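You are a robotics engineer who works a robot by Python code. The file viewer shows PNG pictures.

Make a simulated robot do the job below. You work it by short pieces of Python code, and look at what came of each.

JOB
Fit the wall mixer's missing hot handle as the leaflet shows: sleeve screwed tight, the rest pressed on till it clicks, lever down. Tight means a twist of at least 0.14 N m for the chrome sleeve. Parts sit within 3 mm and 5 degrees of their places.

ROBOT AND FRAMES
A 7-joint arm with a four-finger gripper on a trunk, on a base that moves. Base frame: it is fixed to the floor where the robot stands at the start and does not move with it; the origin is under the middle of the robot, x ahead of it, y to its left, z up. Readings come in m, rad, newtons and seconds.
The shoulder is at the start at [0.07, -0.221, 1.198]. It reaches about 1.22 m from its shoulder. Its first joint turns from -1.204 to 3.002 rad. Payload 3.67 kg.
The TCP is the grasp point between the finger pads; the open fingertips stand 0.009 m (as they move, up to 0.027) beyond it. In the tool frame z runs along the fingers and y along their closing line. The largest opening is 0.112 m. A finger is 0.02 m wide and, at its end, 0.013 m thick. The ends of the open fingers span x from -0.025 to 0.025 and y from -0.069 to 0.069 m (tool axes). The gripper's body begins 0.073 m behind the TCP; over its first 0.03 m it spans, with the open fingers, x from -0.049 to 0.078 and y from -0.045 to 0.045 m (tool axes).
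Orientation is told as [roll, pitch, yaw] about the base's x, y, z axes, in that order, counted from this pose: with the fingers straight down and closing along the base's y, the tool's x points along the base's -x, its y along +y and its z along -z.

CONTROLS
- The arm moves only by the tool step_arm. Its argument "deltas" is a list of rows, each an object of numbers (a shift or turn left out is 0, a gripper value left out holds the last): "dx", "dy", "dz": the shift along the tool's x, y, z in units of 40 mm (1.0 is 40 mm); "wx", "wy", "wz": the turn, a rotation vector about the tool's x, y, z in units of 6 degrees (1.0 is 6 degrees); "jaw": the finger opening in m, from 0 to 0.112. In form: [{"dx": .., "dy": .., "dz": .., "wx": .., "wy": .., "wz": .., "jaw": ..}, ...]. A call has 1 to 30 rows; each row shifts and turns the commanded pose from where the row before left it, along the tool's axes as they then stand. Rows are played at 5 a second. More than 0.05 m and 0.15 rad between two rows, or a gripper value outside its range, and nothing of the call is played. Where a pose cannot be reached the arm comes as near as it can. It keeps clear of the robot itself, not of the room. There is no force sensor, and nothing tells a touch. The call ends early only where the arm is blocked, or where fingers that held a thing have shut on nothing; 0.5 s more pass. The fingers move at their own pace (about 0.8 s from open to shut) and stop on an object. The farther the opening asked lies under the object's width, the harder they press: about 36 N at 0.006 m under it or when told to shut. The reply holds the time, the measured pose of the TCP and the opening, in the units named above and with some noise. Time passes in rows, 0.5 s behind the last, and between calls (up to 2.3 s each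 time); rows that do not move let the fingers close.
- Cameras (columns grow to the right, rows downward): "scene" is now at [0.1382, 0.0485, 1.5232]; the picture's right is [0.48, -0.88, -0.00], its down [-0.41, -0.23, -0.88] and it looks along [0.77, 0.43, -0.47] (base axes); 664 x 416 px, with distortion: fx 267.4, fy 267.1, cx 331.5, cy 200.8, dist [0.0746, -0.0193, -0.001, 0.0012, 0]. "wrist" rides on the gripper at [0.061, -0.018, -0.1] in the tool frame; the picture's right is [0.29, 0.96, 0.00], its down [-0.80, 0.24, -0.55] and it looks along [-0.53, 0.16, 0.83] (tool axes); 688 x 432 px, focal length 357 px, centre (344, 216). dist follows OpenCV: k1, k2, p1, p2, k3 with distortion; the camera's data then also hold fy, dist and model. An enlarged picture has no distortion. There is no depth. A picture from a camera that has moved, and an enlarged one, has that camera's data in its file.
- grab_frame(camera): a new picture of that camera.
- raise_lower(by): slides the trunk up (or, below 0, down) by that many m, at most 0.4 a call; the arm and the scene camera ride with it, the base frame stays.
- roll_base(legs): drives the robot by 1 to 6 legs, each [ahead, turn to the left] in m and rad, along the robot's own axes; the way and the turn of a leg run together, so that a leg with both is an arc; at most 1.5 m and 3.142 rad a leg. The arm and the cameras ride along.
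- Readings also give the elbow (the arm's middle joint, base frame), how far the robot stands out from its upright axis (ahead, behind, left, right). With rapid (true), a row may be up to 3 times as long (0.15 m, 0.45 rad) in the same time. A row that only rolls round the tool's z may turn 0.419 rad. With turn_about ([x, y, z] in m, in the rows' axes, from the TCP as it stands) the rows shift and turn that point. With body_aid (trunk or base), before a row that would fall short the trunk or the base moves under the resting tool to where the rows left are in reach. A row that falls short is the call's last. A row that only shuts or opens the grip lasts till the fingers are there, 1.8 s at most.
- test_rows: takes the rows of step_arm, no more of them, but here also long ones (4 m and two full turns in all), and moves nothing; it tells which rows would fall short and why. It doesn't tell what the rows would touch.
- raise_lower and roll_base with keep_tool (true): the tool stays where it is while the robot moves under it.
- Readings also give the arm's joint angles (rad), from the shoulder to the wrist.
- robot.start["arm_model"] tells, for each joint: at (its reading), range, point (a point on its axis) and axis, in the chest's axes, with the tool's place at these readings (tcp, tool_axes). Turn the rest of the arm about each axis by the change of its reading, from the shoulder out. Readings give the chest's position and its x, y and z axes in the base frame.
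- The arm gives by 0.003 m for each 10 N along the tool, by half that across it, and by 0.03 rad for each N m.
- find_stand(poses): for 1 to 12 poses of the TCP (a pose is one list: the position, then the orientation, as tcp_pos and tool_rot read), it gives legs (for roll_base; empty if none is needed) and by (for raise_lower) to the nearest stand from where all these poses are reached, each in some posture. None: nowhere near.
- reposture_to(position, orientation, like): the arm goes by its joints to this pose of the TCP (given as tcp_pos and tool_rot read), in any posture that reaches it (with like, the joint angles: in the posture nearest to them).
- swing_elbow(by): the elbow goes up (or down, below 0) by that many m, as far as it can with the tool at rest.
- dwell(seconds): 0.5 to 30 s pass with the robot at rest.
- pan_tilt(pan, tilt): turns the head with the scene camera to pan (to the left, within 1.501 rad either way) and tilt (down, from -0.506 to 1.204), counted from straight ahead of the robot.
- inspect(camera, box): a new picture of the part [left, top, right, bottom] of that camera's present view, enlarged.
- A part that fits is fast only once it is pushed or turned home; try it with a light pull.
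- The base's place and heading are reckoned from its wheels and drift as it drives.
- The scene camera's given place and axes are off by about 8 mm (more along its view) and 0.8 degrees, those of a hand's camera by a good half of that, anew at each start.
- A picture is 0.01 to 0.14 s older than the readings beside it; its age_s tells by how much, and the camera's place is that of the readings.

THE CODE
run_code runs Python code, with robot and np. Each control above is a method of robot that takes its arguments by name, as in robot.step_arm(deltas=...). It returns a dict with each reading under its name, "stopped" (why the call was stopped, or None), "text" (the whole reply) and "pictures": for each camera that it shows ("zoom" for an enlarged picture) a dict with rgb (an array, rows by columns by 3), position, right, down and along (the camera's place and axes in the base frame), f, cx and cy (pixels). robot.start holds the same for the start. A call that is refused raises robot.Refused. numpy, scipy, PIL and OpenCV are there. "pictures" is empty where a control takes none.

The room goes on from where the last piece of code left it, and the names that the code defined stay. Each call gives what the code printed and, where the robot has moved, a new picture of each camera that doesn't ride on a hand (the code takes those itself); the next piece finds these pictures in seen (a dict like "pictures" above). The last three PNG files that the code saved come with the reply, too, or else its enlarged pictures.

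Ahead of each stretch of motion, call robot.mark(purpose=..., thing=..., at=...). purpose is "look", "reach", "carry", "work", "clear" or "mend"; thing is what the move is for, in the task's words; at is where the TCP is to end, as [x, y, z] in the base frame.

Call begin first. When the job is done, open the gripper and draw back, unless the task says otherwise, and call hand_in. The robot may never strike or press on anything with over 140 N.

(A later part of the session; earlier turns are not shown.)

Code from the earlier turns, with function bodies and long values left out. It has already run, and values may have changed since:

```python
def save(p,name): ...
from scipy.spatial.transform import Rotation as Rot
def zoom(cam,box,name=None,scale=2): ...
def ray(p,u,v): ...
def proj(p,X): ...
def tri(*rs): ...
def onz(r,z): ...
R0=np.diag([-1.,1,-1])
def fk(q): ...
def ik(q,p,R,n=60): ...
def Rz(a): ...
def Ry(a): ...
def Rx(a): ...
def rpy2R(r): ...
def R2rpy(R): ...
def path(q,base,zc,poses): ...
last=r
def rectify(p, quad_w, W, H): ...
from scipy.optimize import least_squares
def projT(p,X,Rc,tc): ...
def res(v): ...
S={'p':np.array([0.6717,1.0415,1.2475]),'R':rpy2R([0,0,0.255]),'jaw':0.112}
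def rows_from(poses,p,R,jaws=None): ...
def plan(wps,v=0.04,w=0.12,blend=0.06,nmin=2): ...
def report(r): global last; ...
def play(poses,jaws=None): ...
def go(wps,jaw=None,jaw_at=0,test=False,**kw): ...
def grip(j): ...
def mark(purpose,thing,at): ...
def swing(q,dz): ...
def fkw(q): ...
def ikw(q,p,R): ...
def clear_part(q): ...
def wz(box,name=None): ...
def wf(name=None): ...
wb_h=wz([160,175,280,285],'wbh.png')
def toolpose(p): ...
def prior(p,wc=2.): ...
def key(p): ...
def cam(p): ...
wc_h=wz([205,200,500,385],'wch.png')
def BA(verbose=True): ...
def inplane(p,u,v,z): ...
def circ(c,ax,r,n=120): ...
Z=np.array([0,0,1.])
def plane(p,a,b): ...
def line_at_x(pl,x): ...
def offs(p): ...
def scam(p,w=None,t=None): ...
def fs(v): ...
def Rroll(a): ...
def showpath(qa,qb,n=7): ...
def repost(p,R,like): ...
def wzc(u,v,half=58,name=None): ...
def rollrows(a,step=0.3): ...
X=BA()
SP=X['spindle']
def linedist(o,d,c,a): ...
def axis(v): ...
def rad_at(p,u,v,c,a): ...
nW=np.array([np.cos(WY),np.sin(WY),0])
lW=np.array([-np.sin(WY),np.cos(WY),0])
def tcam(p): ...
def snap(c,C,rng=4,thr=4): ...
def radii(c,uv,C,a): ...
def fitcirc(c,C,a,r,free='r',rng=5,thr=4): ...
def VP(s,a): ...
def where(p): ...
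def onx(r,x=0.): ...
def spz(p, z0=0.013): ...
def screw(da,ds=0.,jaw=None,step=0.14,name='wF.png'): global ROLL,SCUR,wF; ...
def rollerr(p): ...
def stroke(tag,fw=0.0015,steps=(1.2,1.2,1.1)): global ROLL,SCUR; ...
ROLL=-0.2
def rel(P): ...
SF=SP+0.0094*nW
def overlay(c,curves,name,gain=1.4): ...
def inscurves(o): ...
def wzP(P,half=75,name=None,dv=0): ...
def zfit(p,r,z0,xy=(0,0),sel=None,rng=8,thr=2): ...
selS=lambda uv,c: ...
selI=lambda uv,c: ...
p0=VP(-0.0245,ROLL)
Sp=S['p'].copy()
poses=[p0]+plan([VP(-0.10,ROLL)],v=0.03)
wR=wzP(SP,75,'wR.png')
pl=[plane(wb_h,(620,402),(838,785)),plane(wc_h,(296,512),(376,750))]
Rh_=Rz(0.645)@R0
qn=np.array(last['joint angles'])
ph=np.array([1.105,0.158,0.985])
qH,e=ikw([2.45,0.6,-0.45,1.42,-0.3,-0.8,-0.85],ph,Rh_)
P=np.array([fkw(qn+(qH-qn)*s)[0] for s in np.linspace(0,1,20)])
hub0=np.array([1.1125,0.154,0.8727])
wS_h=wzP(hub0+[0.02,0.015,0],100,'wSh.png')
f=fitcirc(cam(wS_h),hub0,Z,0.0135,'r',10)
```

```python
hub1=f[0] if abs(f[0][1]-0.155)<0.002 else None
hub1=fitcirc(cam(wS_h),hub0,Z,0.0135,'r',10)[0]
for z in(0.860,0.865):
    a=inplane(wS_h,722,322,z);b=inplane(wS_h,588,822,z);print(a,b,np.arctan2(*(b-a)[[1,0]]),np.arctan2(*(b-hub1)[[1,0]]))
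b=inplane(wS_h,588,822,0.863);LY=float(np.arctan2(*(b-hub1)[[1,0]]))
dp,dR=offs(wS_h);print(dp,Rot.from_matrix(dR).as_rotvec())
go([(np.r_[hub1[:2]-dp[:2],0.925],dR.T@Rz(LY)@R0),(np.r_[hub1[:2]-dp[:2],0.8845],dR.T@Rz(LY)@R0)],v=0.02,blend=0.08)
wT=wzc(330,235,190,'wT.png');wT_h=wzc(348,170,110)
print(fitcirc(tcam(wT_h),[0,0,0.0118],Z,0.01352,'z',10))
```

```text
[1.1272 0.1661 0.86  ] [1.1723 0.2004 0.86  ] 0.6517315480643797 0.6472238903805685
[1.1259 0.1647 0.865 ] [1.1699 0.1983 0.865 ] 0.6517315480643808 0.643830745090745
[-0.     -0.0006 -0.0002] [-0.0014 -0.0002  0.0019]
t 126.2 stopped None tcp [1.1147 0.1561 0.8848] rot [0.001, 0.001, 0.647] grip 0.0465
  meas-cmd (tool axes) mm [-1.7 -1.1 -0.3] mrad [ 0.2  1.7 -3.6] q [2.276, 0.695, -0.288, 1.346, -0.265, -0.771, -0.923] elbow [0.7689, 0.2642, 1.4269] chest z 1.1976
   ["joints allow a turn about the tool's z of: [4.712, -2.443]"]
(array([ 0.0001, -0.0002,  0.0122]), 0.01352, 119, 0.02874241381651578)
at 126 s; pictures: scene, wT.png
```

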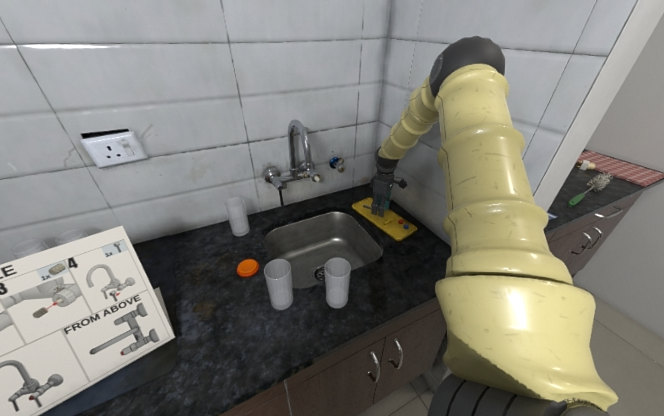

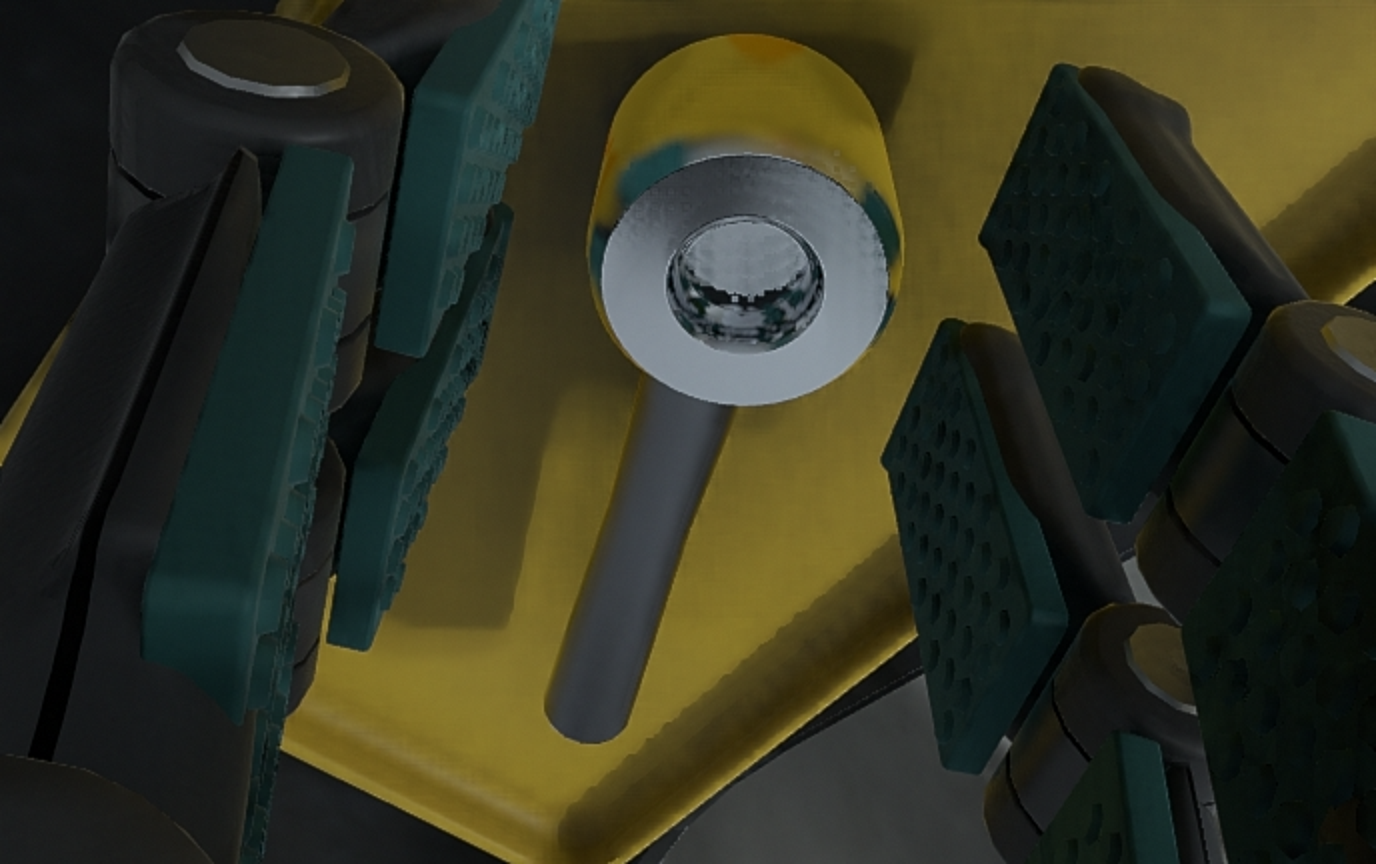

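```python
grip(0.02)
wU=wzc(330,235,190,'wU.png');wU_h=wzc(348,170,110)
print(fitcirc(tcam(wU_h),[0,0,0.0118],Z,0.01352,'z',10))
pL=S['p']+[-0.015,0.02,0.11]
ql,_=ikw(last['joint angles'],pL,S['R'])
ROLL=-np.pi
pA3=SP-0.125*nW
qA3,e=ikw([2.06,0.03,-0.6,2.08,-0.12,1.58,-2.6],pA3,Rroll(ROLL));print(qA3,e,fkw(qA3)[2][3])
showpath(ql,qA3)
for s in np.linspace(0,1,9):
    p,R,_=fkw(ql+(qA3-ql)*s);print('lever tip',p+R@[-0.078,0,0.027],'hub end',p+R@[-0.016,0,0.041],'cam',p+R@[0.07,-0.02,-0.1])
```

```text
t 127.5 stopped None tcp [1.1152 0.1562 0.8851] rot [0.003, -0.001, 0.645] grip 0.0292
  meas-cmd (tool axes) mm [-2.2 -1.3 -0.6] mrad [-1.8 -0.3 -1.6] q [2.274, 0.696, -0.284, 1.342, -0.265, -0.777, -0.925] elbow [0.7645, 0.2646, 1.4257] chest z 1.1976
   ["joints allow a turn about the tool's z of: [4.712, -2.443]"]
(array([0.0014, 0.0001, 0.0124]), 0.01352, 115, 0.02847208831928058)
[ 2.0572  0.018  -0.6082  2.0821 -0.118   1.5807 -2.6169] 3.708054007848063e-08 [0.8354 0.6043 1.4146]
   tcp [1.0977 0.1759 0.9945] dir [-0.  0. -1.] wrist [1.098 0.176 1.216] 0.125
   tcp [1.1343 0.1911 0.9562] dir [ 0.24 -0.14 -0.96] wrist [1.081 0.222 1.169] 0.172
   tcp [1.1598 0.2097 0.9359] dir [ 0.48 -0.24 -0.85] wrist [1.054 0.262 1.123] 0.213
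   tcp [1.1718 0.2356 0.933 ] dir [ 0.69 -0.27 -0.67] wrist [1.019 0.295 1.082] 0.248
   tcp [1.1678 0.2717 0.9453] dir [ 0.86 -0.23 -0.46] wrist [0.978 0.322 1.047] 0.278
   tcp [1.1455 0.319  0.9694] dir [ 0.97 -0.11 -0.23] wrist [0.931 0.344 1.02 ] 0.303
   tcp [1.103  0.3761 1.001 ] dir [1.   0.06 0.  ] wrist [0.882 0.362 1.001] 0.324
lever tip [1.1601 0.2227 0.9676] hub end [1.1105 0.1856 0.9535] cam [1.0537 0.1178 1.0944]
lever tip [1.1794 0.2454 0.9399] hub end [1.1435 0.1953 0.9245] cam [1.0799 0.131  1.0641]
lever tip [1.1896 0.2659 0.9162] hub end [1.1698 0.2064 0.9058] cam [1.1014 0.1481 1.0458]
lever tip [1.192  0.284  0.8973] hub end [1.1888 0.2206 0.8974] cam [1.1154 0.1717 1.0386]
lever tip [1.1886 0.3002 0.8845] hub end [1.1996 0.2394 0.8991] cam [1.1191 0.2034 1.0401]
lever tip [1.1805 0.3157 0.8794] hub end [1.2016 0.2641 0.91  ] cam [1.1102 0.2431 1.0474]
lever tip [1.1685 0.3322 0.8836] hub end [1.1937 0.2955 0.929 ] cam [1.0875 0.2894 1.0569]
lever tip [1.1521 0.3522 0.8981] hub end [1.1748 0.3339 0.9546] cam [1.051  0.3395 1.0656]
lever tip [1.13   0.3778 0.923 ] hub end [1.144  0.3786 0.985 ] cam [1.002  0.3899 1.071 ]
at 128 s; pictures: scene, wU.png
```

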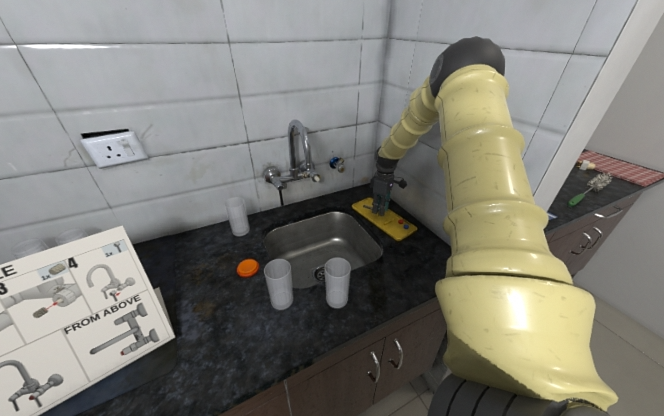

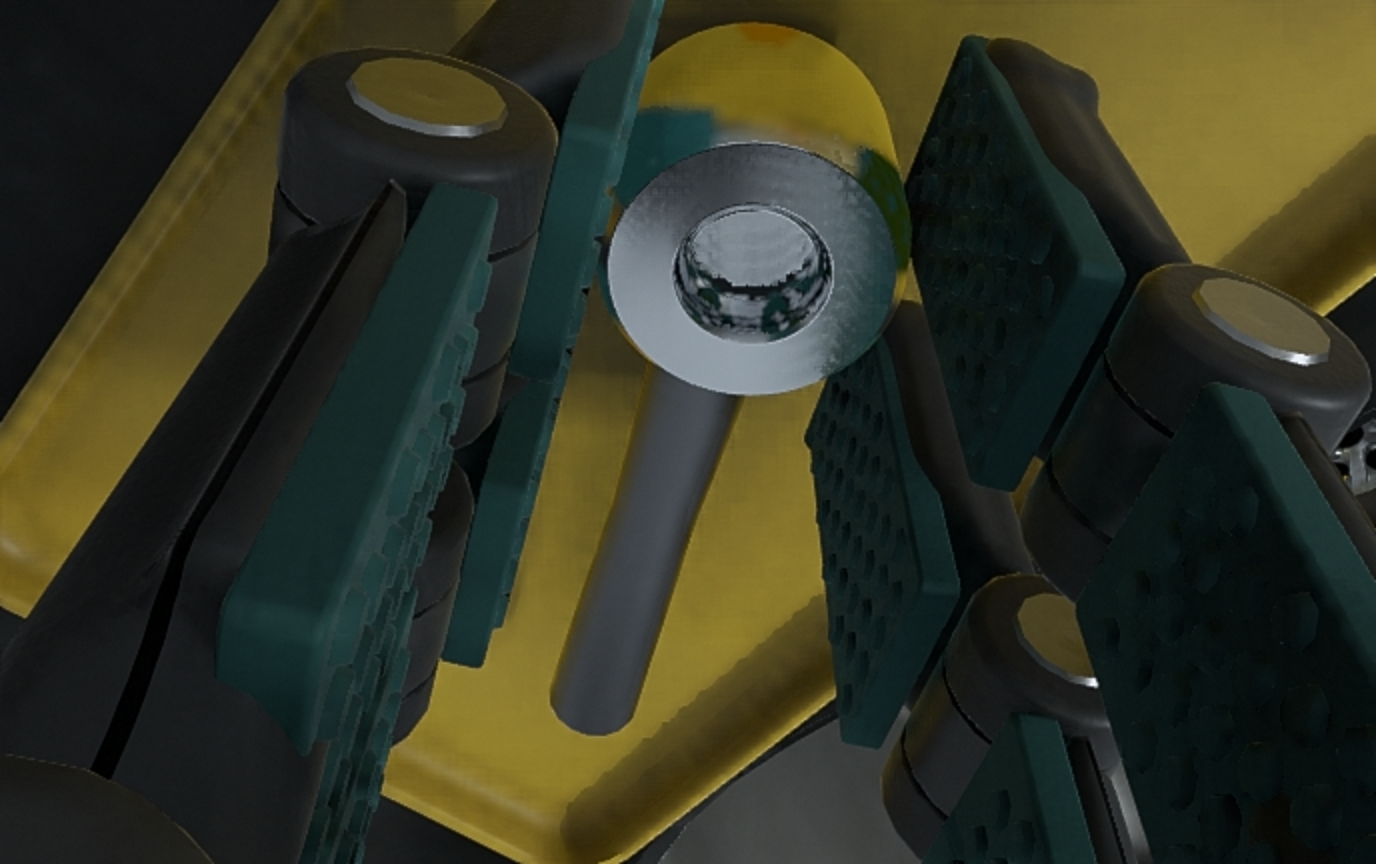

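```python
mark('carry','lever handle',SP-0.033*nW)
go([(S['p']+[0,0,0.04],S['R']),(pL,S['R'])],v=0.03,blend=0.1)
wV=wf();wV_h=wzc(348,170,110)
repost(pA3,Rroll(ROLL),qA3)
wW=wf('wW.png');where(wW)
wW_h=wzc(348,170,110,'wWh.png');wW_v=wzP(SP,75,'wWv.png',-10);wW_l=wzc(330,235,190)
print(fitcirc(tcam(wW_h),[0.0014,0,0.0124],Z,0.01352,'z',10))
```

```text
t 129.1 stopped None tcp [1.0974 0.1762 0.9948] rot [0.001, -0.001, 0.645] grip 0.0292
  meas-cmd (tool axes) mm [ 0.   0.4 -0.3] mrad [ 0.2 -0.3 -1.6] q [2.475, 0.621, -0.37, 1.438, -0.271, -0.86, -0.897] elbow [0.7265, 0.2828, 1.5032] chest z 1.1975
   ["joints allow a turn about the tool's z of: [4.712, -2.618]"]
t 135.3 stopped None tcp [1.1038 0.3767 1.0013] rot [0.38, 1.568, -2.701] grip 0.0292
  meas-cmd (tool axes) mm [ 0.3 -0.5  0.8] mrad [-1.4 -2.6 -1. ] q [2.065, 0.024, -0.6, 2.086, -0.124, 1.58, -2.63] elbow [0.8381, 0.602, 1.4186] chest z 1.1983
s,left,up mm [array([-124.2,    0.5,    0.3]), array([-124.4,    0.1,   -0.1])] cmd s -125.2 rot err [-1.1 -1.9 -2. ]
(array([0.0009, 0.0001, 0.0128]), 0.01352, 98, 0.030370636050710414)
at 135 s; pictures: scene, wW.png, wWh.png, wWv.png
```

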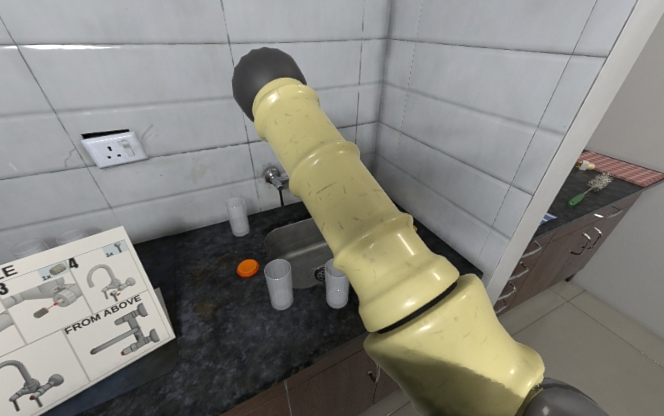

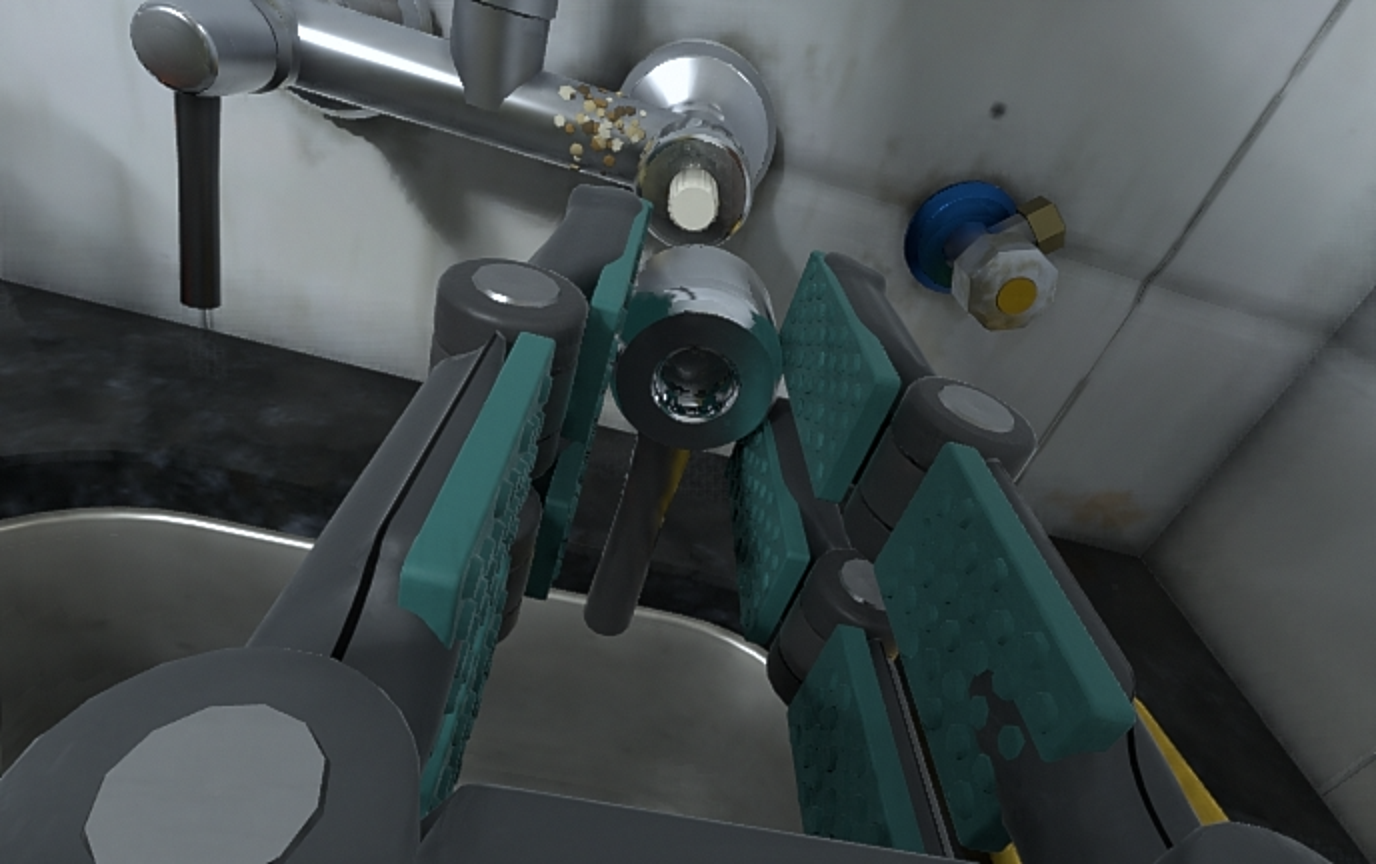

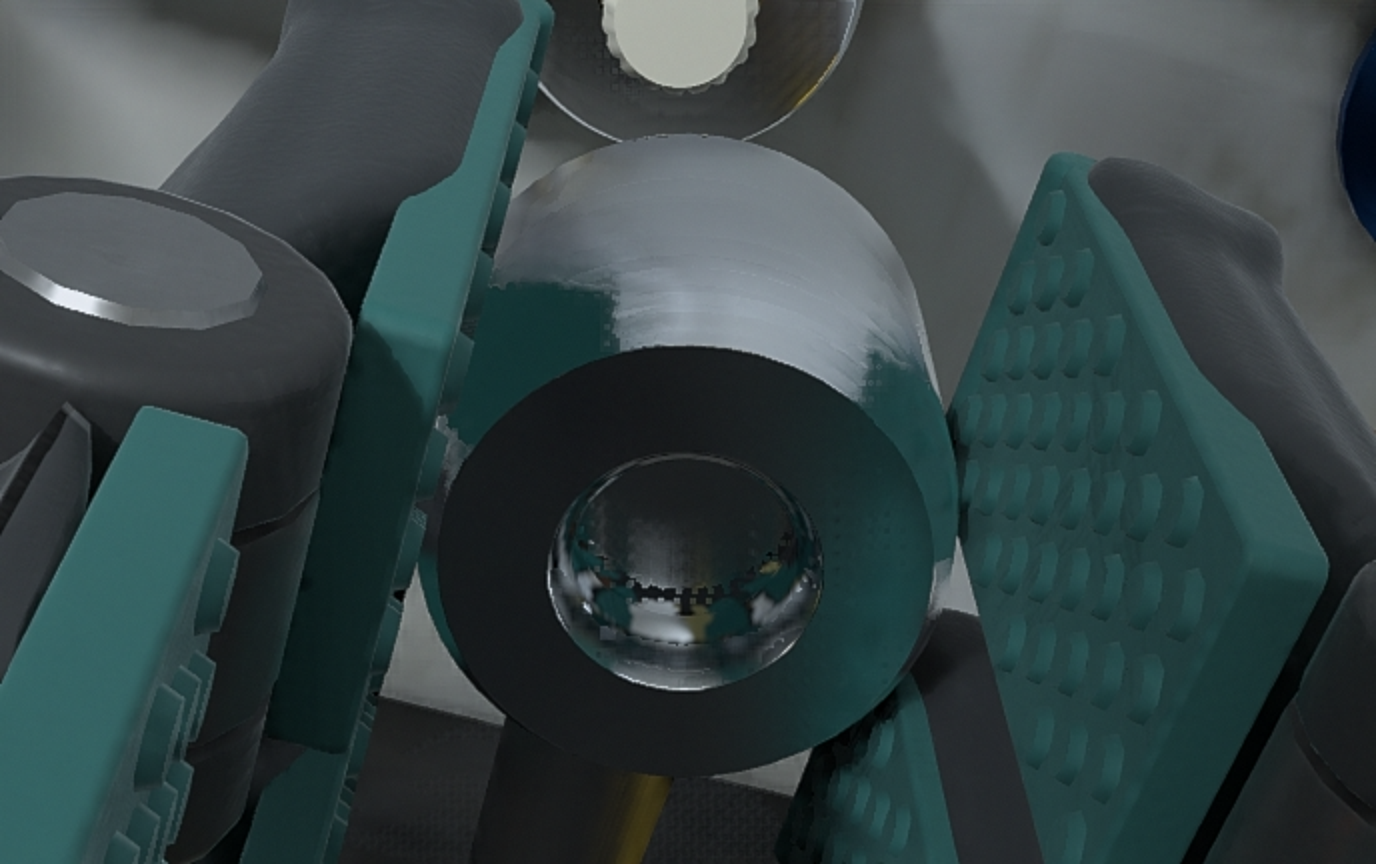

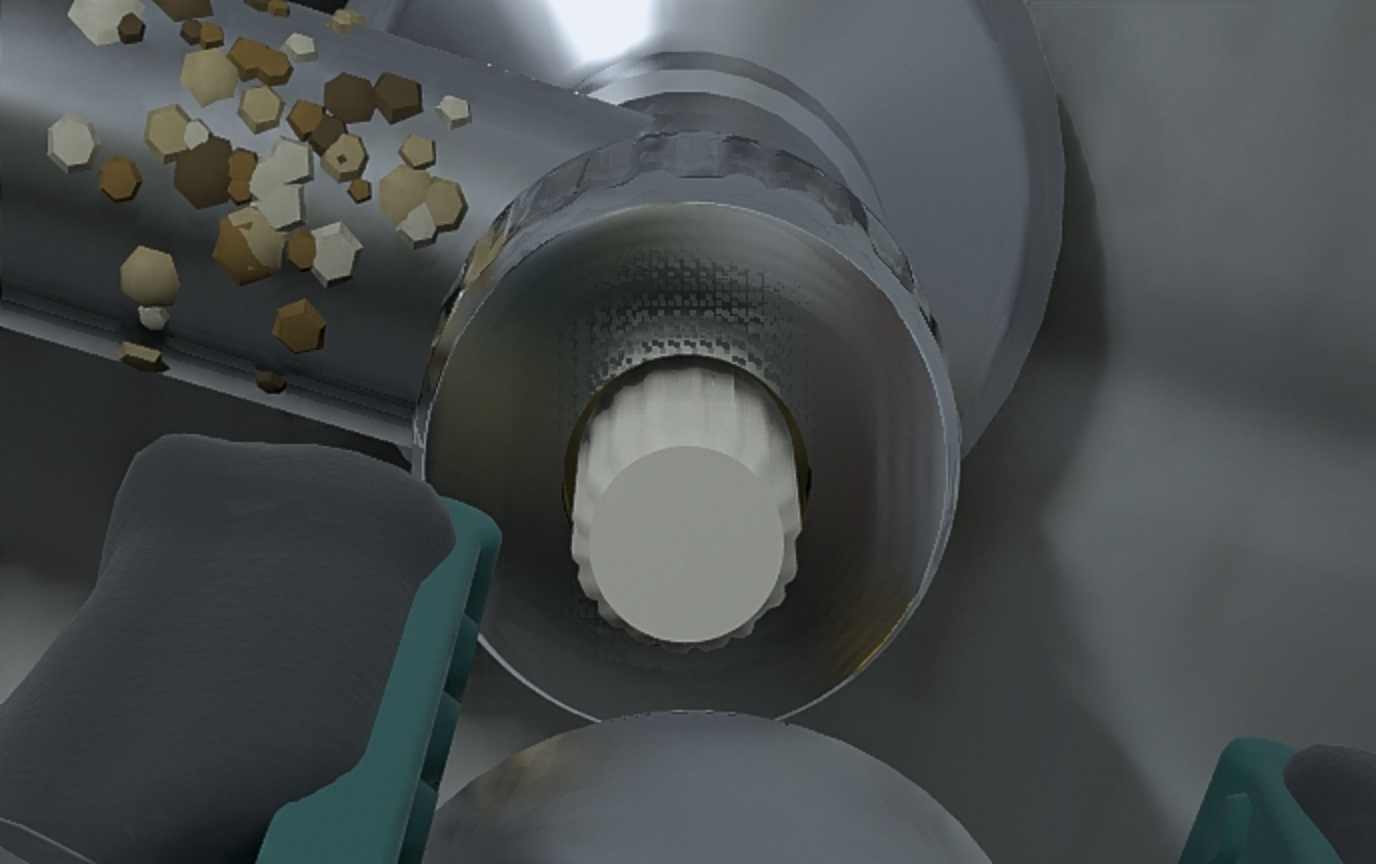

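```python
C0=fitcirc(tcam(wT_h),[0,0,0.0118],Z,0.01352,'z',10)[0]
def arc(c,C,a,r,rng=6,thr=1.5,w=150):
    uv=snap(c,circ(C,a,r,240),rng,thr);m=proj(c,C);return uv[(uv[:,1]<m[1]-20)&(np.abs(uv[:,0]-m[0]-10)<w/2)]
c=tcam(wT_h);Cb=C0+0.0275*Z
rb=np.median(radii(c,arc(c,Cb,Z,0.016,8),Cb,Z));rr=radii(c,arc(c,Cb,Z,rb,3),Cb,Z);print('rb',rb,np.percentile(rr,[10,50,90]))
def levertip(p,guess):
    c=tcam(p);L=guess.copy()
    for it in range(3):
        uv=snap(c,circ(L,[1,0,0],0.0056,80),6 if it==0 else 3,2);uv=uv[uv[:,1]>proj(c,L)[1]]
        s=least_squares(lambda v:1000*(radii(c,uv,L+[0,v[0],v[1]],np.array([1.,0,0]))-0.0056),[0,0],loss='cauchy',f_scale=0.1,x_scale=0.001);L=L+[0,s.x[0],s.x[1]]
    return L
L0=levertip(wT,onx(ray(tcam(wT),588/2,708/2),-0.074));L1=levertip(wW_l,onx(ray(tcam(wW),608/2,615/2),-0.0731));print(L0-C0,L1)
c=tcam(wW_h);C1=fitcirc(c,[0.001,0,0.0126],Z,0.01352,'z',6)[0]
ut=snap(c,circ(C1,Z,0.01352,240),2.5,2);ub=arc(c,C1+0.0275*Z,Z,rb,6,2,180);ul=proj(tcam(wW_l),L1)
def fh(v):
    Rm=Rot.from_rotvec(v[3:]).as_matrix();a=Rm[:,2]
    return np.r_[1000*(radii(c,ut,v[:3],a)-0.01352),1000*(radii(c,ub,v[:3]+0.0275*a,a)-rb),np.tile((proj(tcam(wW_l),v[:3]+Rm@(L0-C0))-ul)*0.25,15)]
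s_=least_squares(fh,np.r_[C1,0,0,0],loss='soft_l1',f_scale=0.05,x_scale=[.001]*3+[.02]*3);HP=s_.x;print('handle in tool',HP,np.median(np.abs(s_.fun)))
RHh=Rot.from_rotvec(HP[3:]).as_matrix();print('mouth',HP[:3]+0.029*RHh[:,2])
for r_,C in((0.0178,SF),(0.00632,SP-0.007*nW)):
    for fr in'rz':
        f=fitcirc(cam(wW_v),C,nW,r_,fr,8);print(fr,rel(f[0]),f[1:])
a=fitcirc(cam(wW_v),SP-0.007*nW,nW,0.00632,'r',8)[0];b=fitcirc(cam(wR),SP-0.007*nW,nW,0.00632,'r',8)[0]
print('insert top',rel(tri(ray(cam(wW_v),*proj(cam(wW_v),a)),ray(cam(wR),*proj(cam(wR),b)))[0]))
# cold lever
n,_=plane(wW,(198,100),(201,300));d=np.cross(n,nW);print('cold lever lean',d@lW/d[2])
```

```text
rb 0.01512872192584119 [0.0151 0.0151 0.0152]
[-0.0741 -0.0002  0.0118] [-0.0731 -0.0001  0.0253]
handle in tool [ 0.001   0.0001  0.0127  0.0016  0.009  -0.    ] 0.020873023292308432
mouth [0.0012 0.0001 0.0417]
r [9.4  0.22 0.29] (np.float64(0.017753665616998357), 85, 0.07336285647305263)
z [9.95 0.18 0.14] (0.0178, 87, 0.07228450049958507)
r [-7.    0.19  0.51] (np.float64(0.006237797153706326), 109, 0.002295866827575245)
z [-4.24 -0.04 -0.26] (0.00632, 109, 0.0018460989903946665)
insert top [-5.15 -0.01  0.02]
cold lever lean -0.06568970612181459
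at 135 s; pictures: none, as the robot has not moved
```

```python
DP,DR=offs(wW);print(DP,Rot.from_matrix(DR).as_rotvec());ADJ=np.zeros(3)
MO=HP[:3]+0.029*RHh[:,2]
def HV(m,droll=0):
    R=Rroll(-np.pi+droll)@RHh.T;return (SP+m*nW-R@MO-DP+ADJ,DR.T@R)
go([HV(-0.03),HV(-0.009)],v=0.015,blend=0.1)
wX=wzc(348,150,110);where(wX)
Ct=MO+0.0184*RHh[:,2]
overlay(tcam(wX),[circ(Ct,RHh[:,2],0.0178),circ(Ct+0.0185*RHh[:,2],RHh[:,2],0.019),circ(Ct+0.0913*RHh[:,2],RHh[:,2],0.0345)],'o.png');
wXf=wf('wX.png')
```

```text
[0.0003 0.0002 0.0001] [-0.0021  0.0018 -0.0011]
t 137.1 stopped None tcp [1.1776 0.3811 1.0005] rot [-0.35, 1.559, 2.853] grip 0.0287
  meas-cmd (tool axes) mm [ 0.4 -0.4  0.8] mrad [-0.1 -3.9  2. ] q [2.046, 0.03, -0.588, 1.922, -0.117, 1.428, -2.616] elbow [0.838, 0.5986, 1.4087] chest z 1.1986
   ["joints allow a turn about the tool's z of: [6.283, -1.047]"]
s,left,up mm [array([-50.3,   0.4,  -0.5]), array([-51.5,   0.1,   0.3])] cmd s -50.7 rot err [-0.6 -3.1  1.5]
at 137 s; pictures: scene, o.png, wX.png
```

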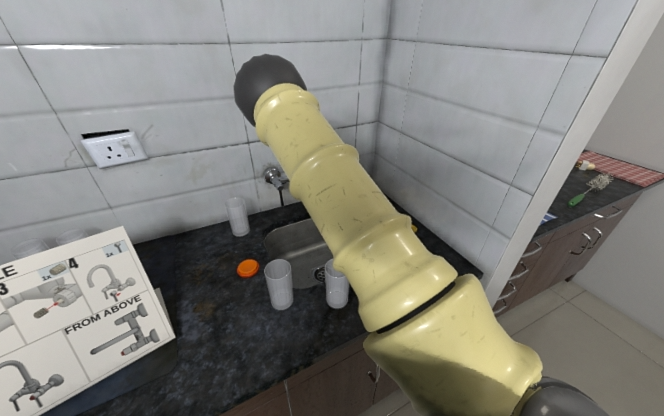

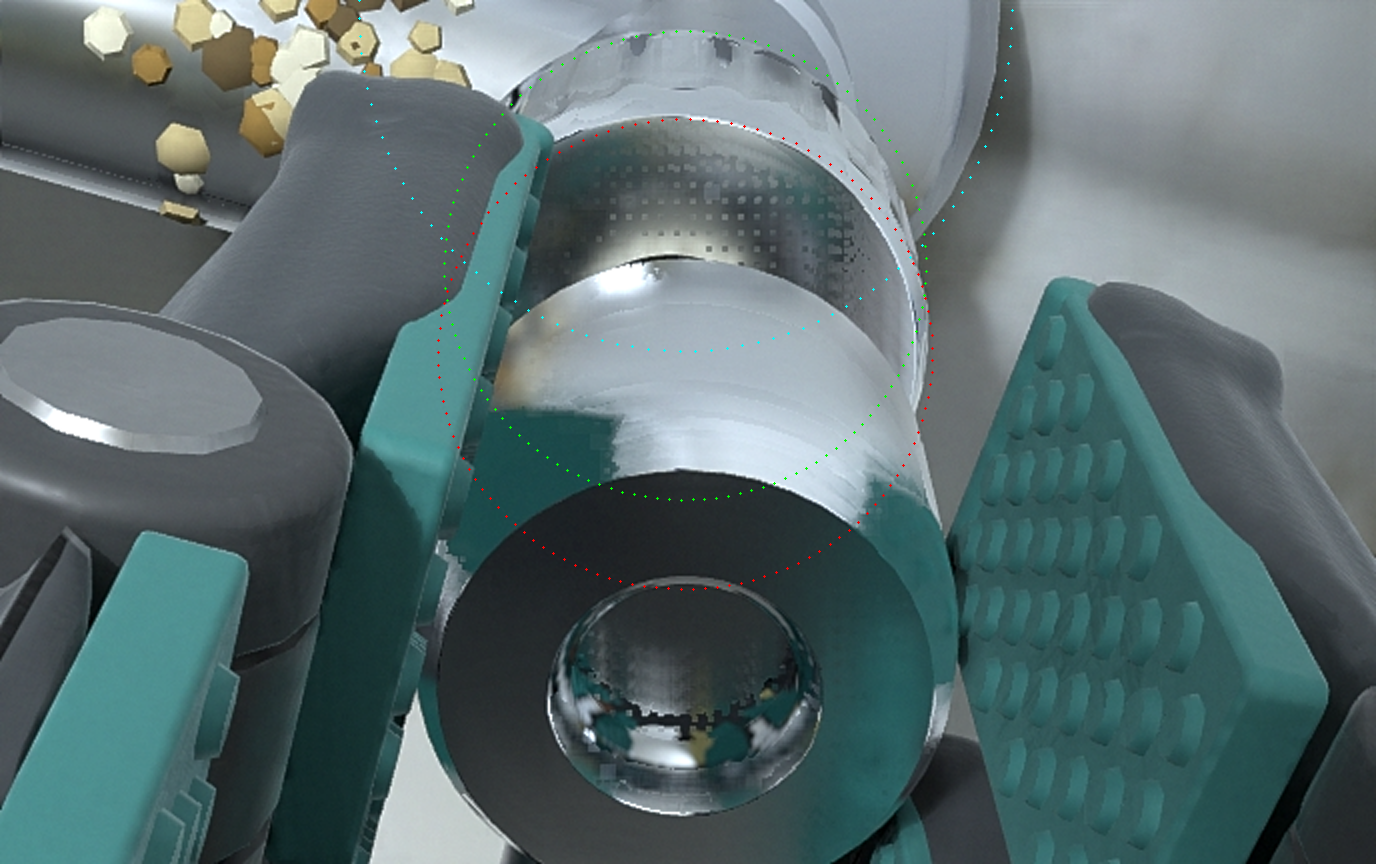

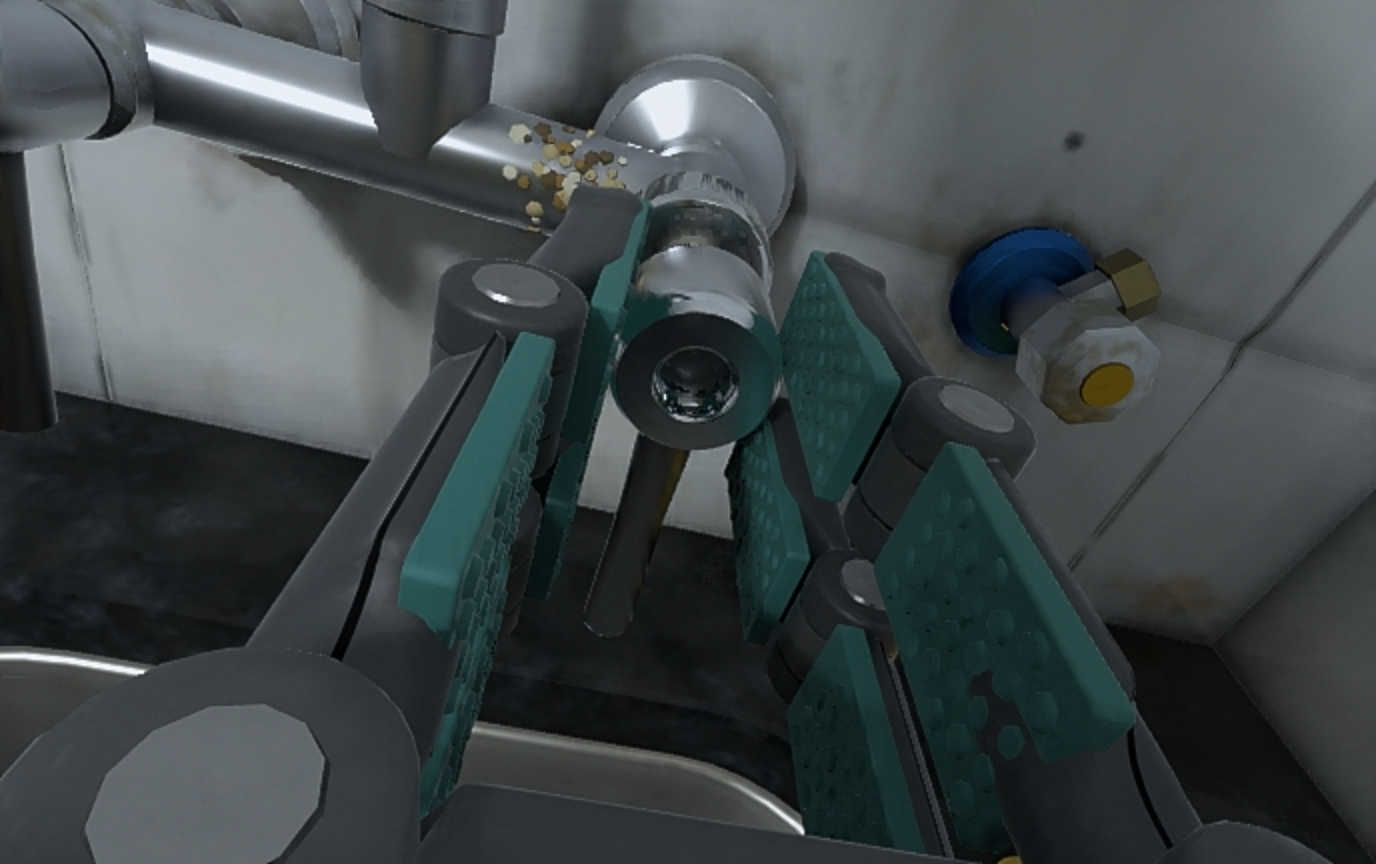

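```python
def sleevefit(p,Ct,sel=None,free=(1,2),rng=7):
    c=tcam(p);C=np.array(Ct,float);a=Z
    for it in range(3):
        uv=snap(c,circ(C,a,0.0177,240),rng if it==0 else 3,3);m=proj(c,C);uv=uv[(uv[:,0]>280)&(uv[:,1]<m[1]-10)]
        def un(v):
            d=np.zeros(3);d[list(free)]=v;return C+d
        s=least_squares(lambda v:1000*(radii(c,uv,un(v),a)-0.0177),np.zeros(len(free)),loss='cauchy',f_scale=0.1,x_scale=0.001);C=un(s.x)
    return C,len(uv)
Cs,n=sleevefit(wX,Ct,free=(0,1));print(Cs,n,Ct)
d=np.clip(Cs-Ct,-0.001,0.001);d[0]*=0.5;ADJ=S['R']@d;print(ADJ)
mark('work','lever handle',HV(0.008)[0])
go([HV(-0.007),HV(0.006)],v=0.003,blend=0)
wY=wzc(348,150,110,'wY.png');where(wY)
print(sleevefit(wY,MO+[0,0,0.005],rng=12),fitcirc(tcam(wY),HP[:3],Z,0.01352,'z',8))
```

```text
[ 0.0013 -0.0011  0.0601] 74 [0.0014 0.     0.0601]
[-0.0001  0.001  -0.0001]
t 139.1 stopped None tcp [1.1923 0.3832 1.0002] rot [-0.321, 1.558, 2.883] grip 0.0287
  meas-cmd (tool axes) mm [ 0.2 -0.6  0.6] mrad [ 0.9 -5.   2. ] q [2.037, 0.028, -0.588, 1.887, -0.112, 1.396, -2.611] elbow [0.8449, 0.6035, 1.4072] chest z 1.1985
   ["joints allow a turn about the tool's z of: [6.283, -1.047]"]
s,left,up mm [array([-35.5,   1.6,  -0.8]), array([-36.1,   0.7,  -1.5])] cmd s -35.7 rot err [-0.1 -4.5  0.9]
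(array([0.0012, 0.0003, 0.0481]), 75) (array([0.0009, 0.0001, 0.0127]), 0.01352, 90, 0.026905162541043803)
at 139 s; pictures: scene, wY.png
```

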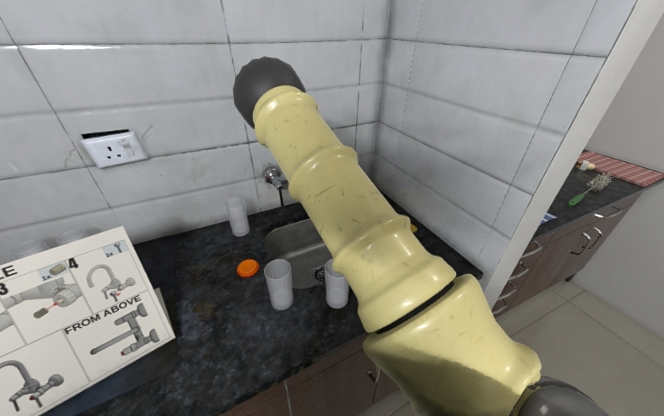

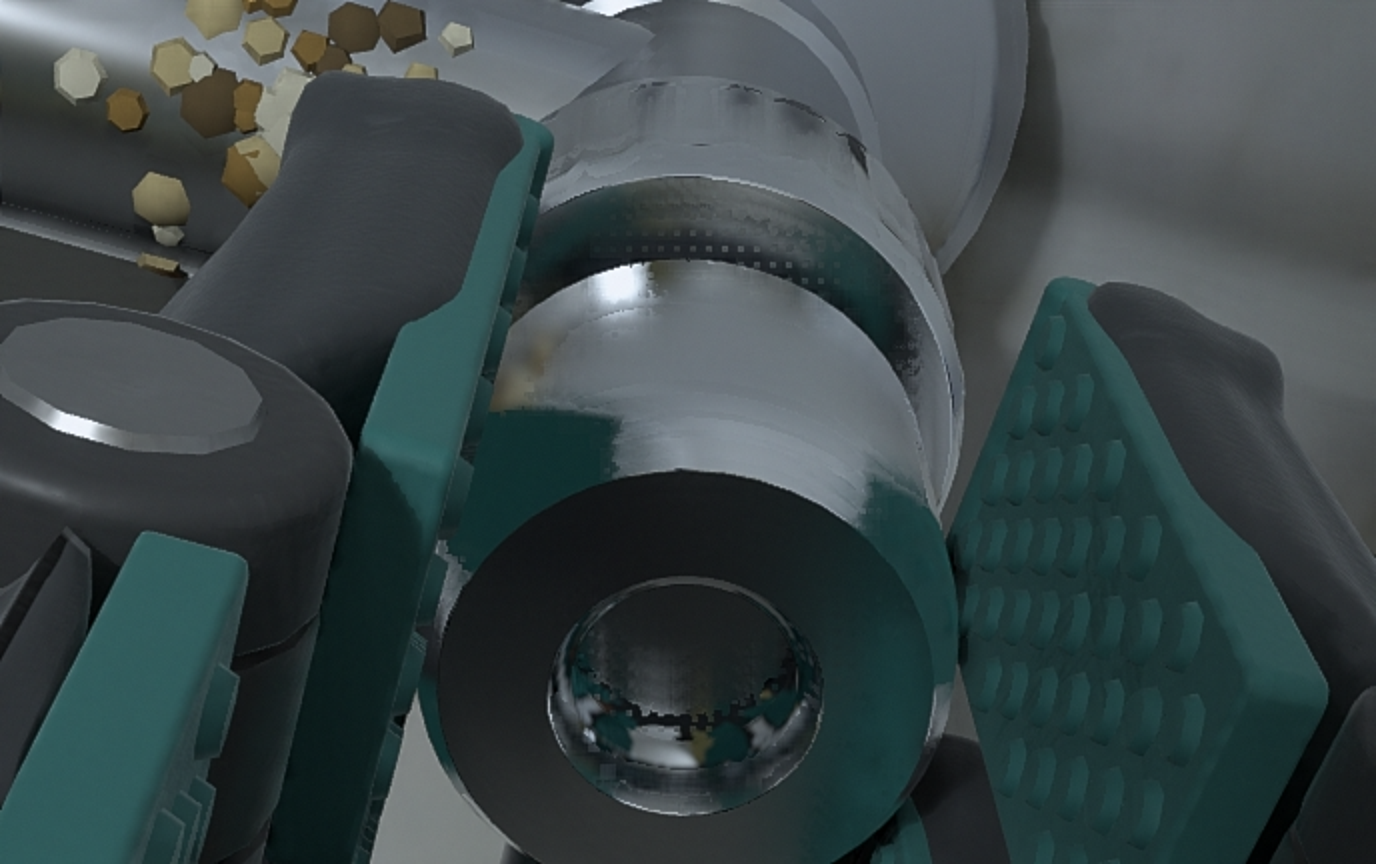

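```python
go([HV(0.0155)],v=0.002)
wZ=wzc(348,150,110,'wZ.png');where(wZ)
print(sleevefit(wZ,MO+[0,0,0.002],rng=12),fitcirc(tcam(wZ),HP[:3],Z,0.01352,'z',8))
```

```text
t 140.6 stopped None tcp [1.1962 0.3823 1.0003] rot [-0.35, 1.559, 2.854] grip 0.0287
  meas-cmd (tool axes) mm [ 0.2  0.6 -5.1] mrad [ 0.9 -4.   2. ] q [2.032, 0.028, -0.588, 1.873, -0.11, 1.388, -2.608] elbow [0.845, 0.6001, 1.4018] chest z 1.1994
   ["joints allow a turn about the tool's z of: [6.283, -1.047]"]
s,left,up mm [array([-31.6,   0.4,  -0.7]), array([-32.6,   0.1,  -1.1])] cmd s -26.2 rot err [ 0.2 -3.2  2.2]
(array([0.0012, 0.0001, 0.0442]), 75) (array([0.0009, 0.0001, 0.0127]), 0.01352, 88, 0.024701653206890724)
at 141 s; pictures: scene, wZ.png
```

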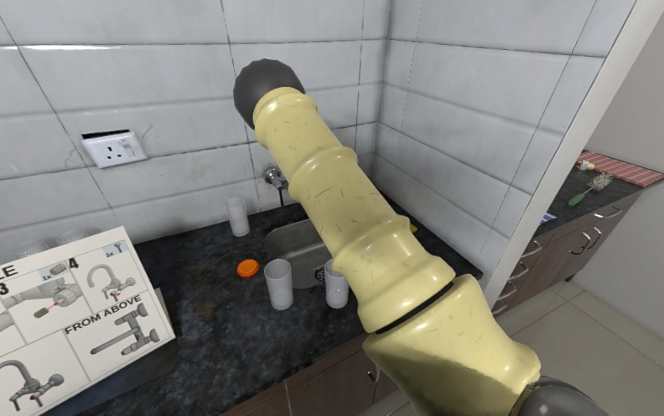

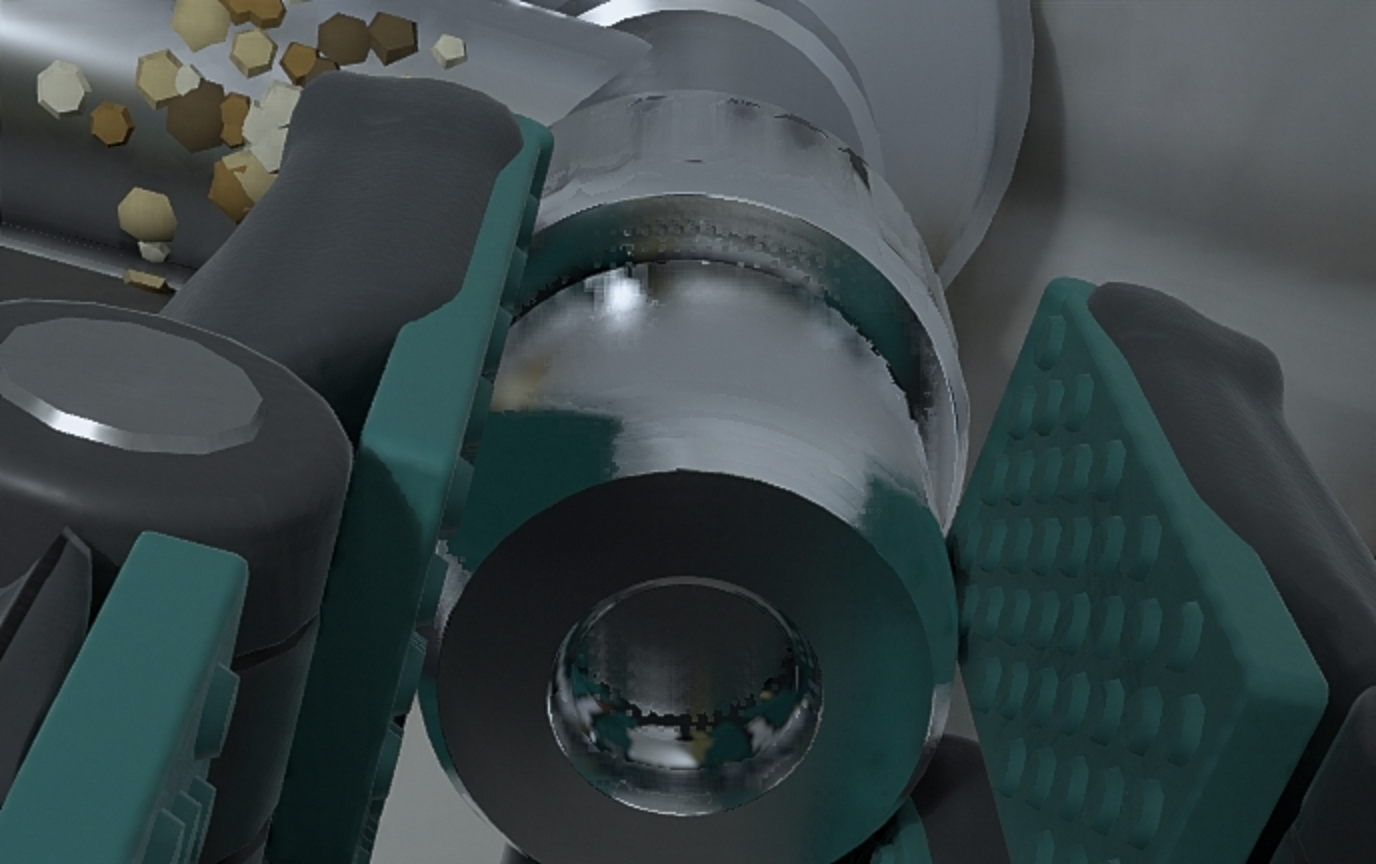

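```python
go([HV(0.0195)],v=0.002)
wZ2=wzc(348,150,110,'wZ.png');where(wZ2)
print(sleevefit(wZ2,MO+[0,0,0.002],rng=12),fitcirc(tcam(wZ2),HP[:3],Z,0.01352,'z',8))
```

```text
t 141.8 stopped None tcp [1.1963 0.3823 1.0006] rot [-0.373, 1.559, 2.829] grip 0.0287
  meas-cmd (tool axes) mm [ 0.5  0.6 -9. ] mrad [-1.1 -3.8  2.3] q [2.03, 0.028, -0.59, 1.871, -0.11, 1.388, -2.606] elbow [0.8412, 0.5997, 1.4025] chest z 1.1981
   ["joints allow a turn about the tool's z of: [6.283, -1.047]"]
s,left,up mm [array([-31.5,   0.4,  -0.4]), array([-32.6,   0.2,  -0.9])] cmd s -22.2 rot err [-1.  -2.6  2.3]
(array([0.0012, 0.    , 0.0429]), 74) (array([0.001 , 0.0001, 0.0125]), 0.01352, 86, 0.018475560816921983)
at 142 s; pictures: scene, wZ.png
```

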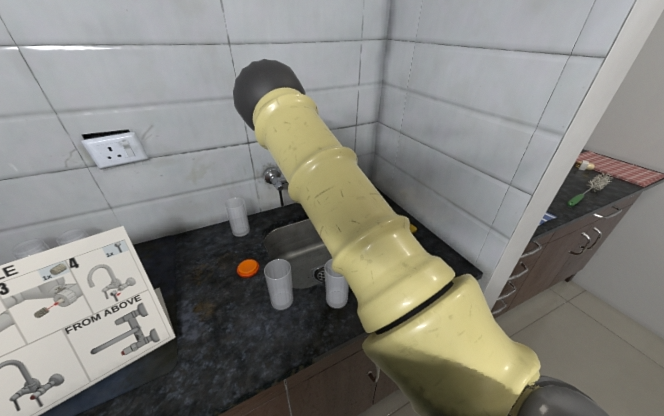

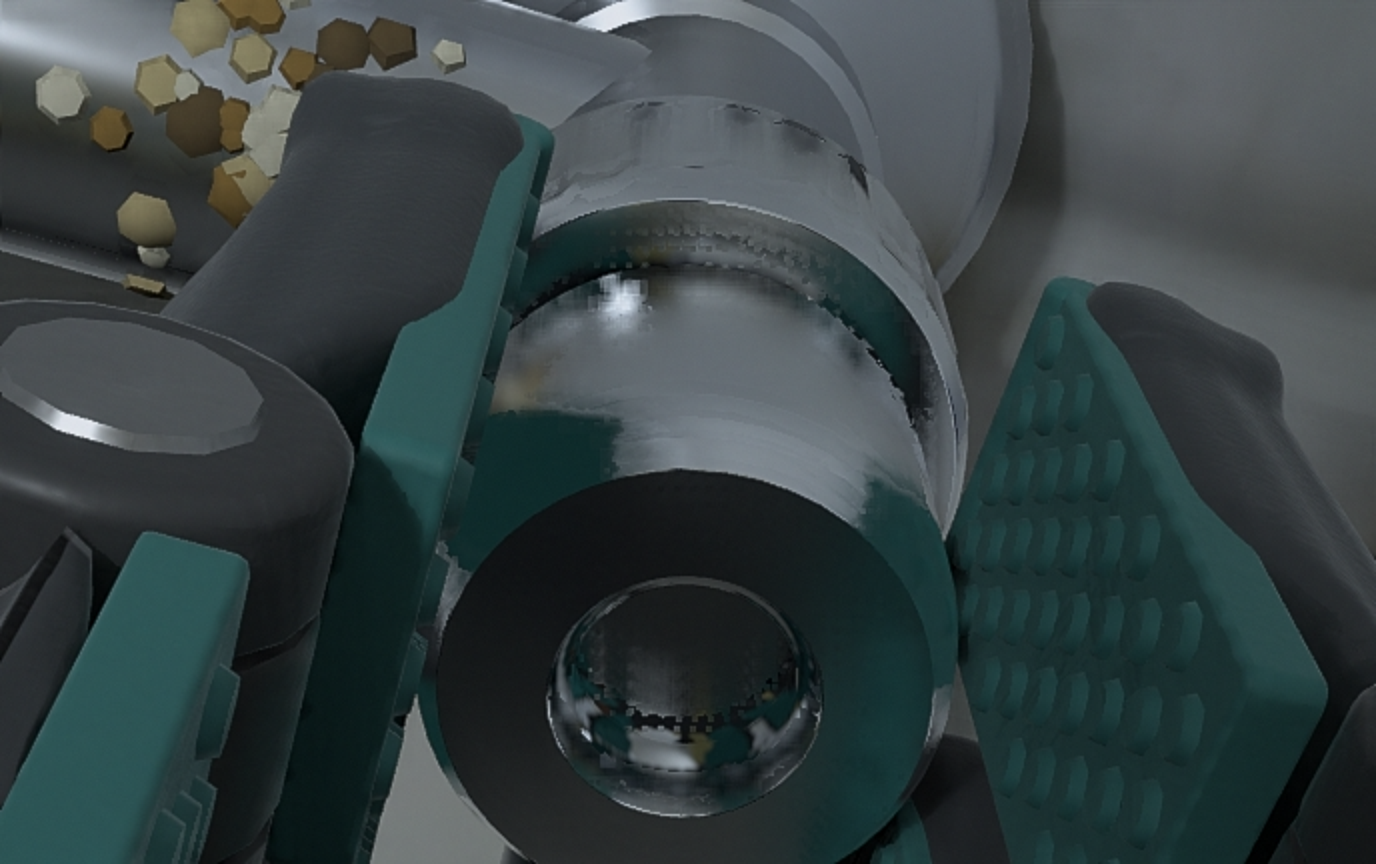

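```python
go([HV(0.0072)],v=0.004)
wZ3=wzc(348,150,110);where(wZ3)
print(sleevefit(wZ3,MO+[0,0,0.002],rng=12),fitcirc(tcam(wZ3),HP[:3],Z,0.01352,'z',8))
wZ3l=wzc(330,235,190,'l.png');print(levertip(wZ3l,L1))
```

```text
t 143.2 stopped None tcp [1.1962 0.3825 1.0005] rot [-0.335, 1.559, 2.866] grip 0.0287
  meas-cmd (tool axes) mm [0.5 0.4 3.2] mrad [-2.1 -4.   1.9] q [2.04, 0.031, -0.585, 1.88, -0.11, 1.388, -2.616] elbow [0.8418, 0.5978, 1.408] chest z 1.1988
   ["joints allow a turn about the tool's z of: [6.283, -1.047]"]
s,left,up mm [array([-31.6,   0.6,  -0.5]), array([-32.9,   0.1,  -1.2])] cmd s -34.5 rot err [-2.4 -3.8  1.7]
(array([0.0012, 0.0001, 0.0435]), 74) (array([0.0007, 0.0001, 0.0126]), 0.01352, 87, 0.020745332558287297)
[-0.0731 -0.0002  0.0246]
at 143 s; pictures: scene, l.png
```

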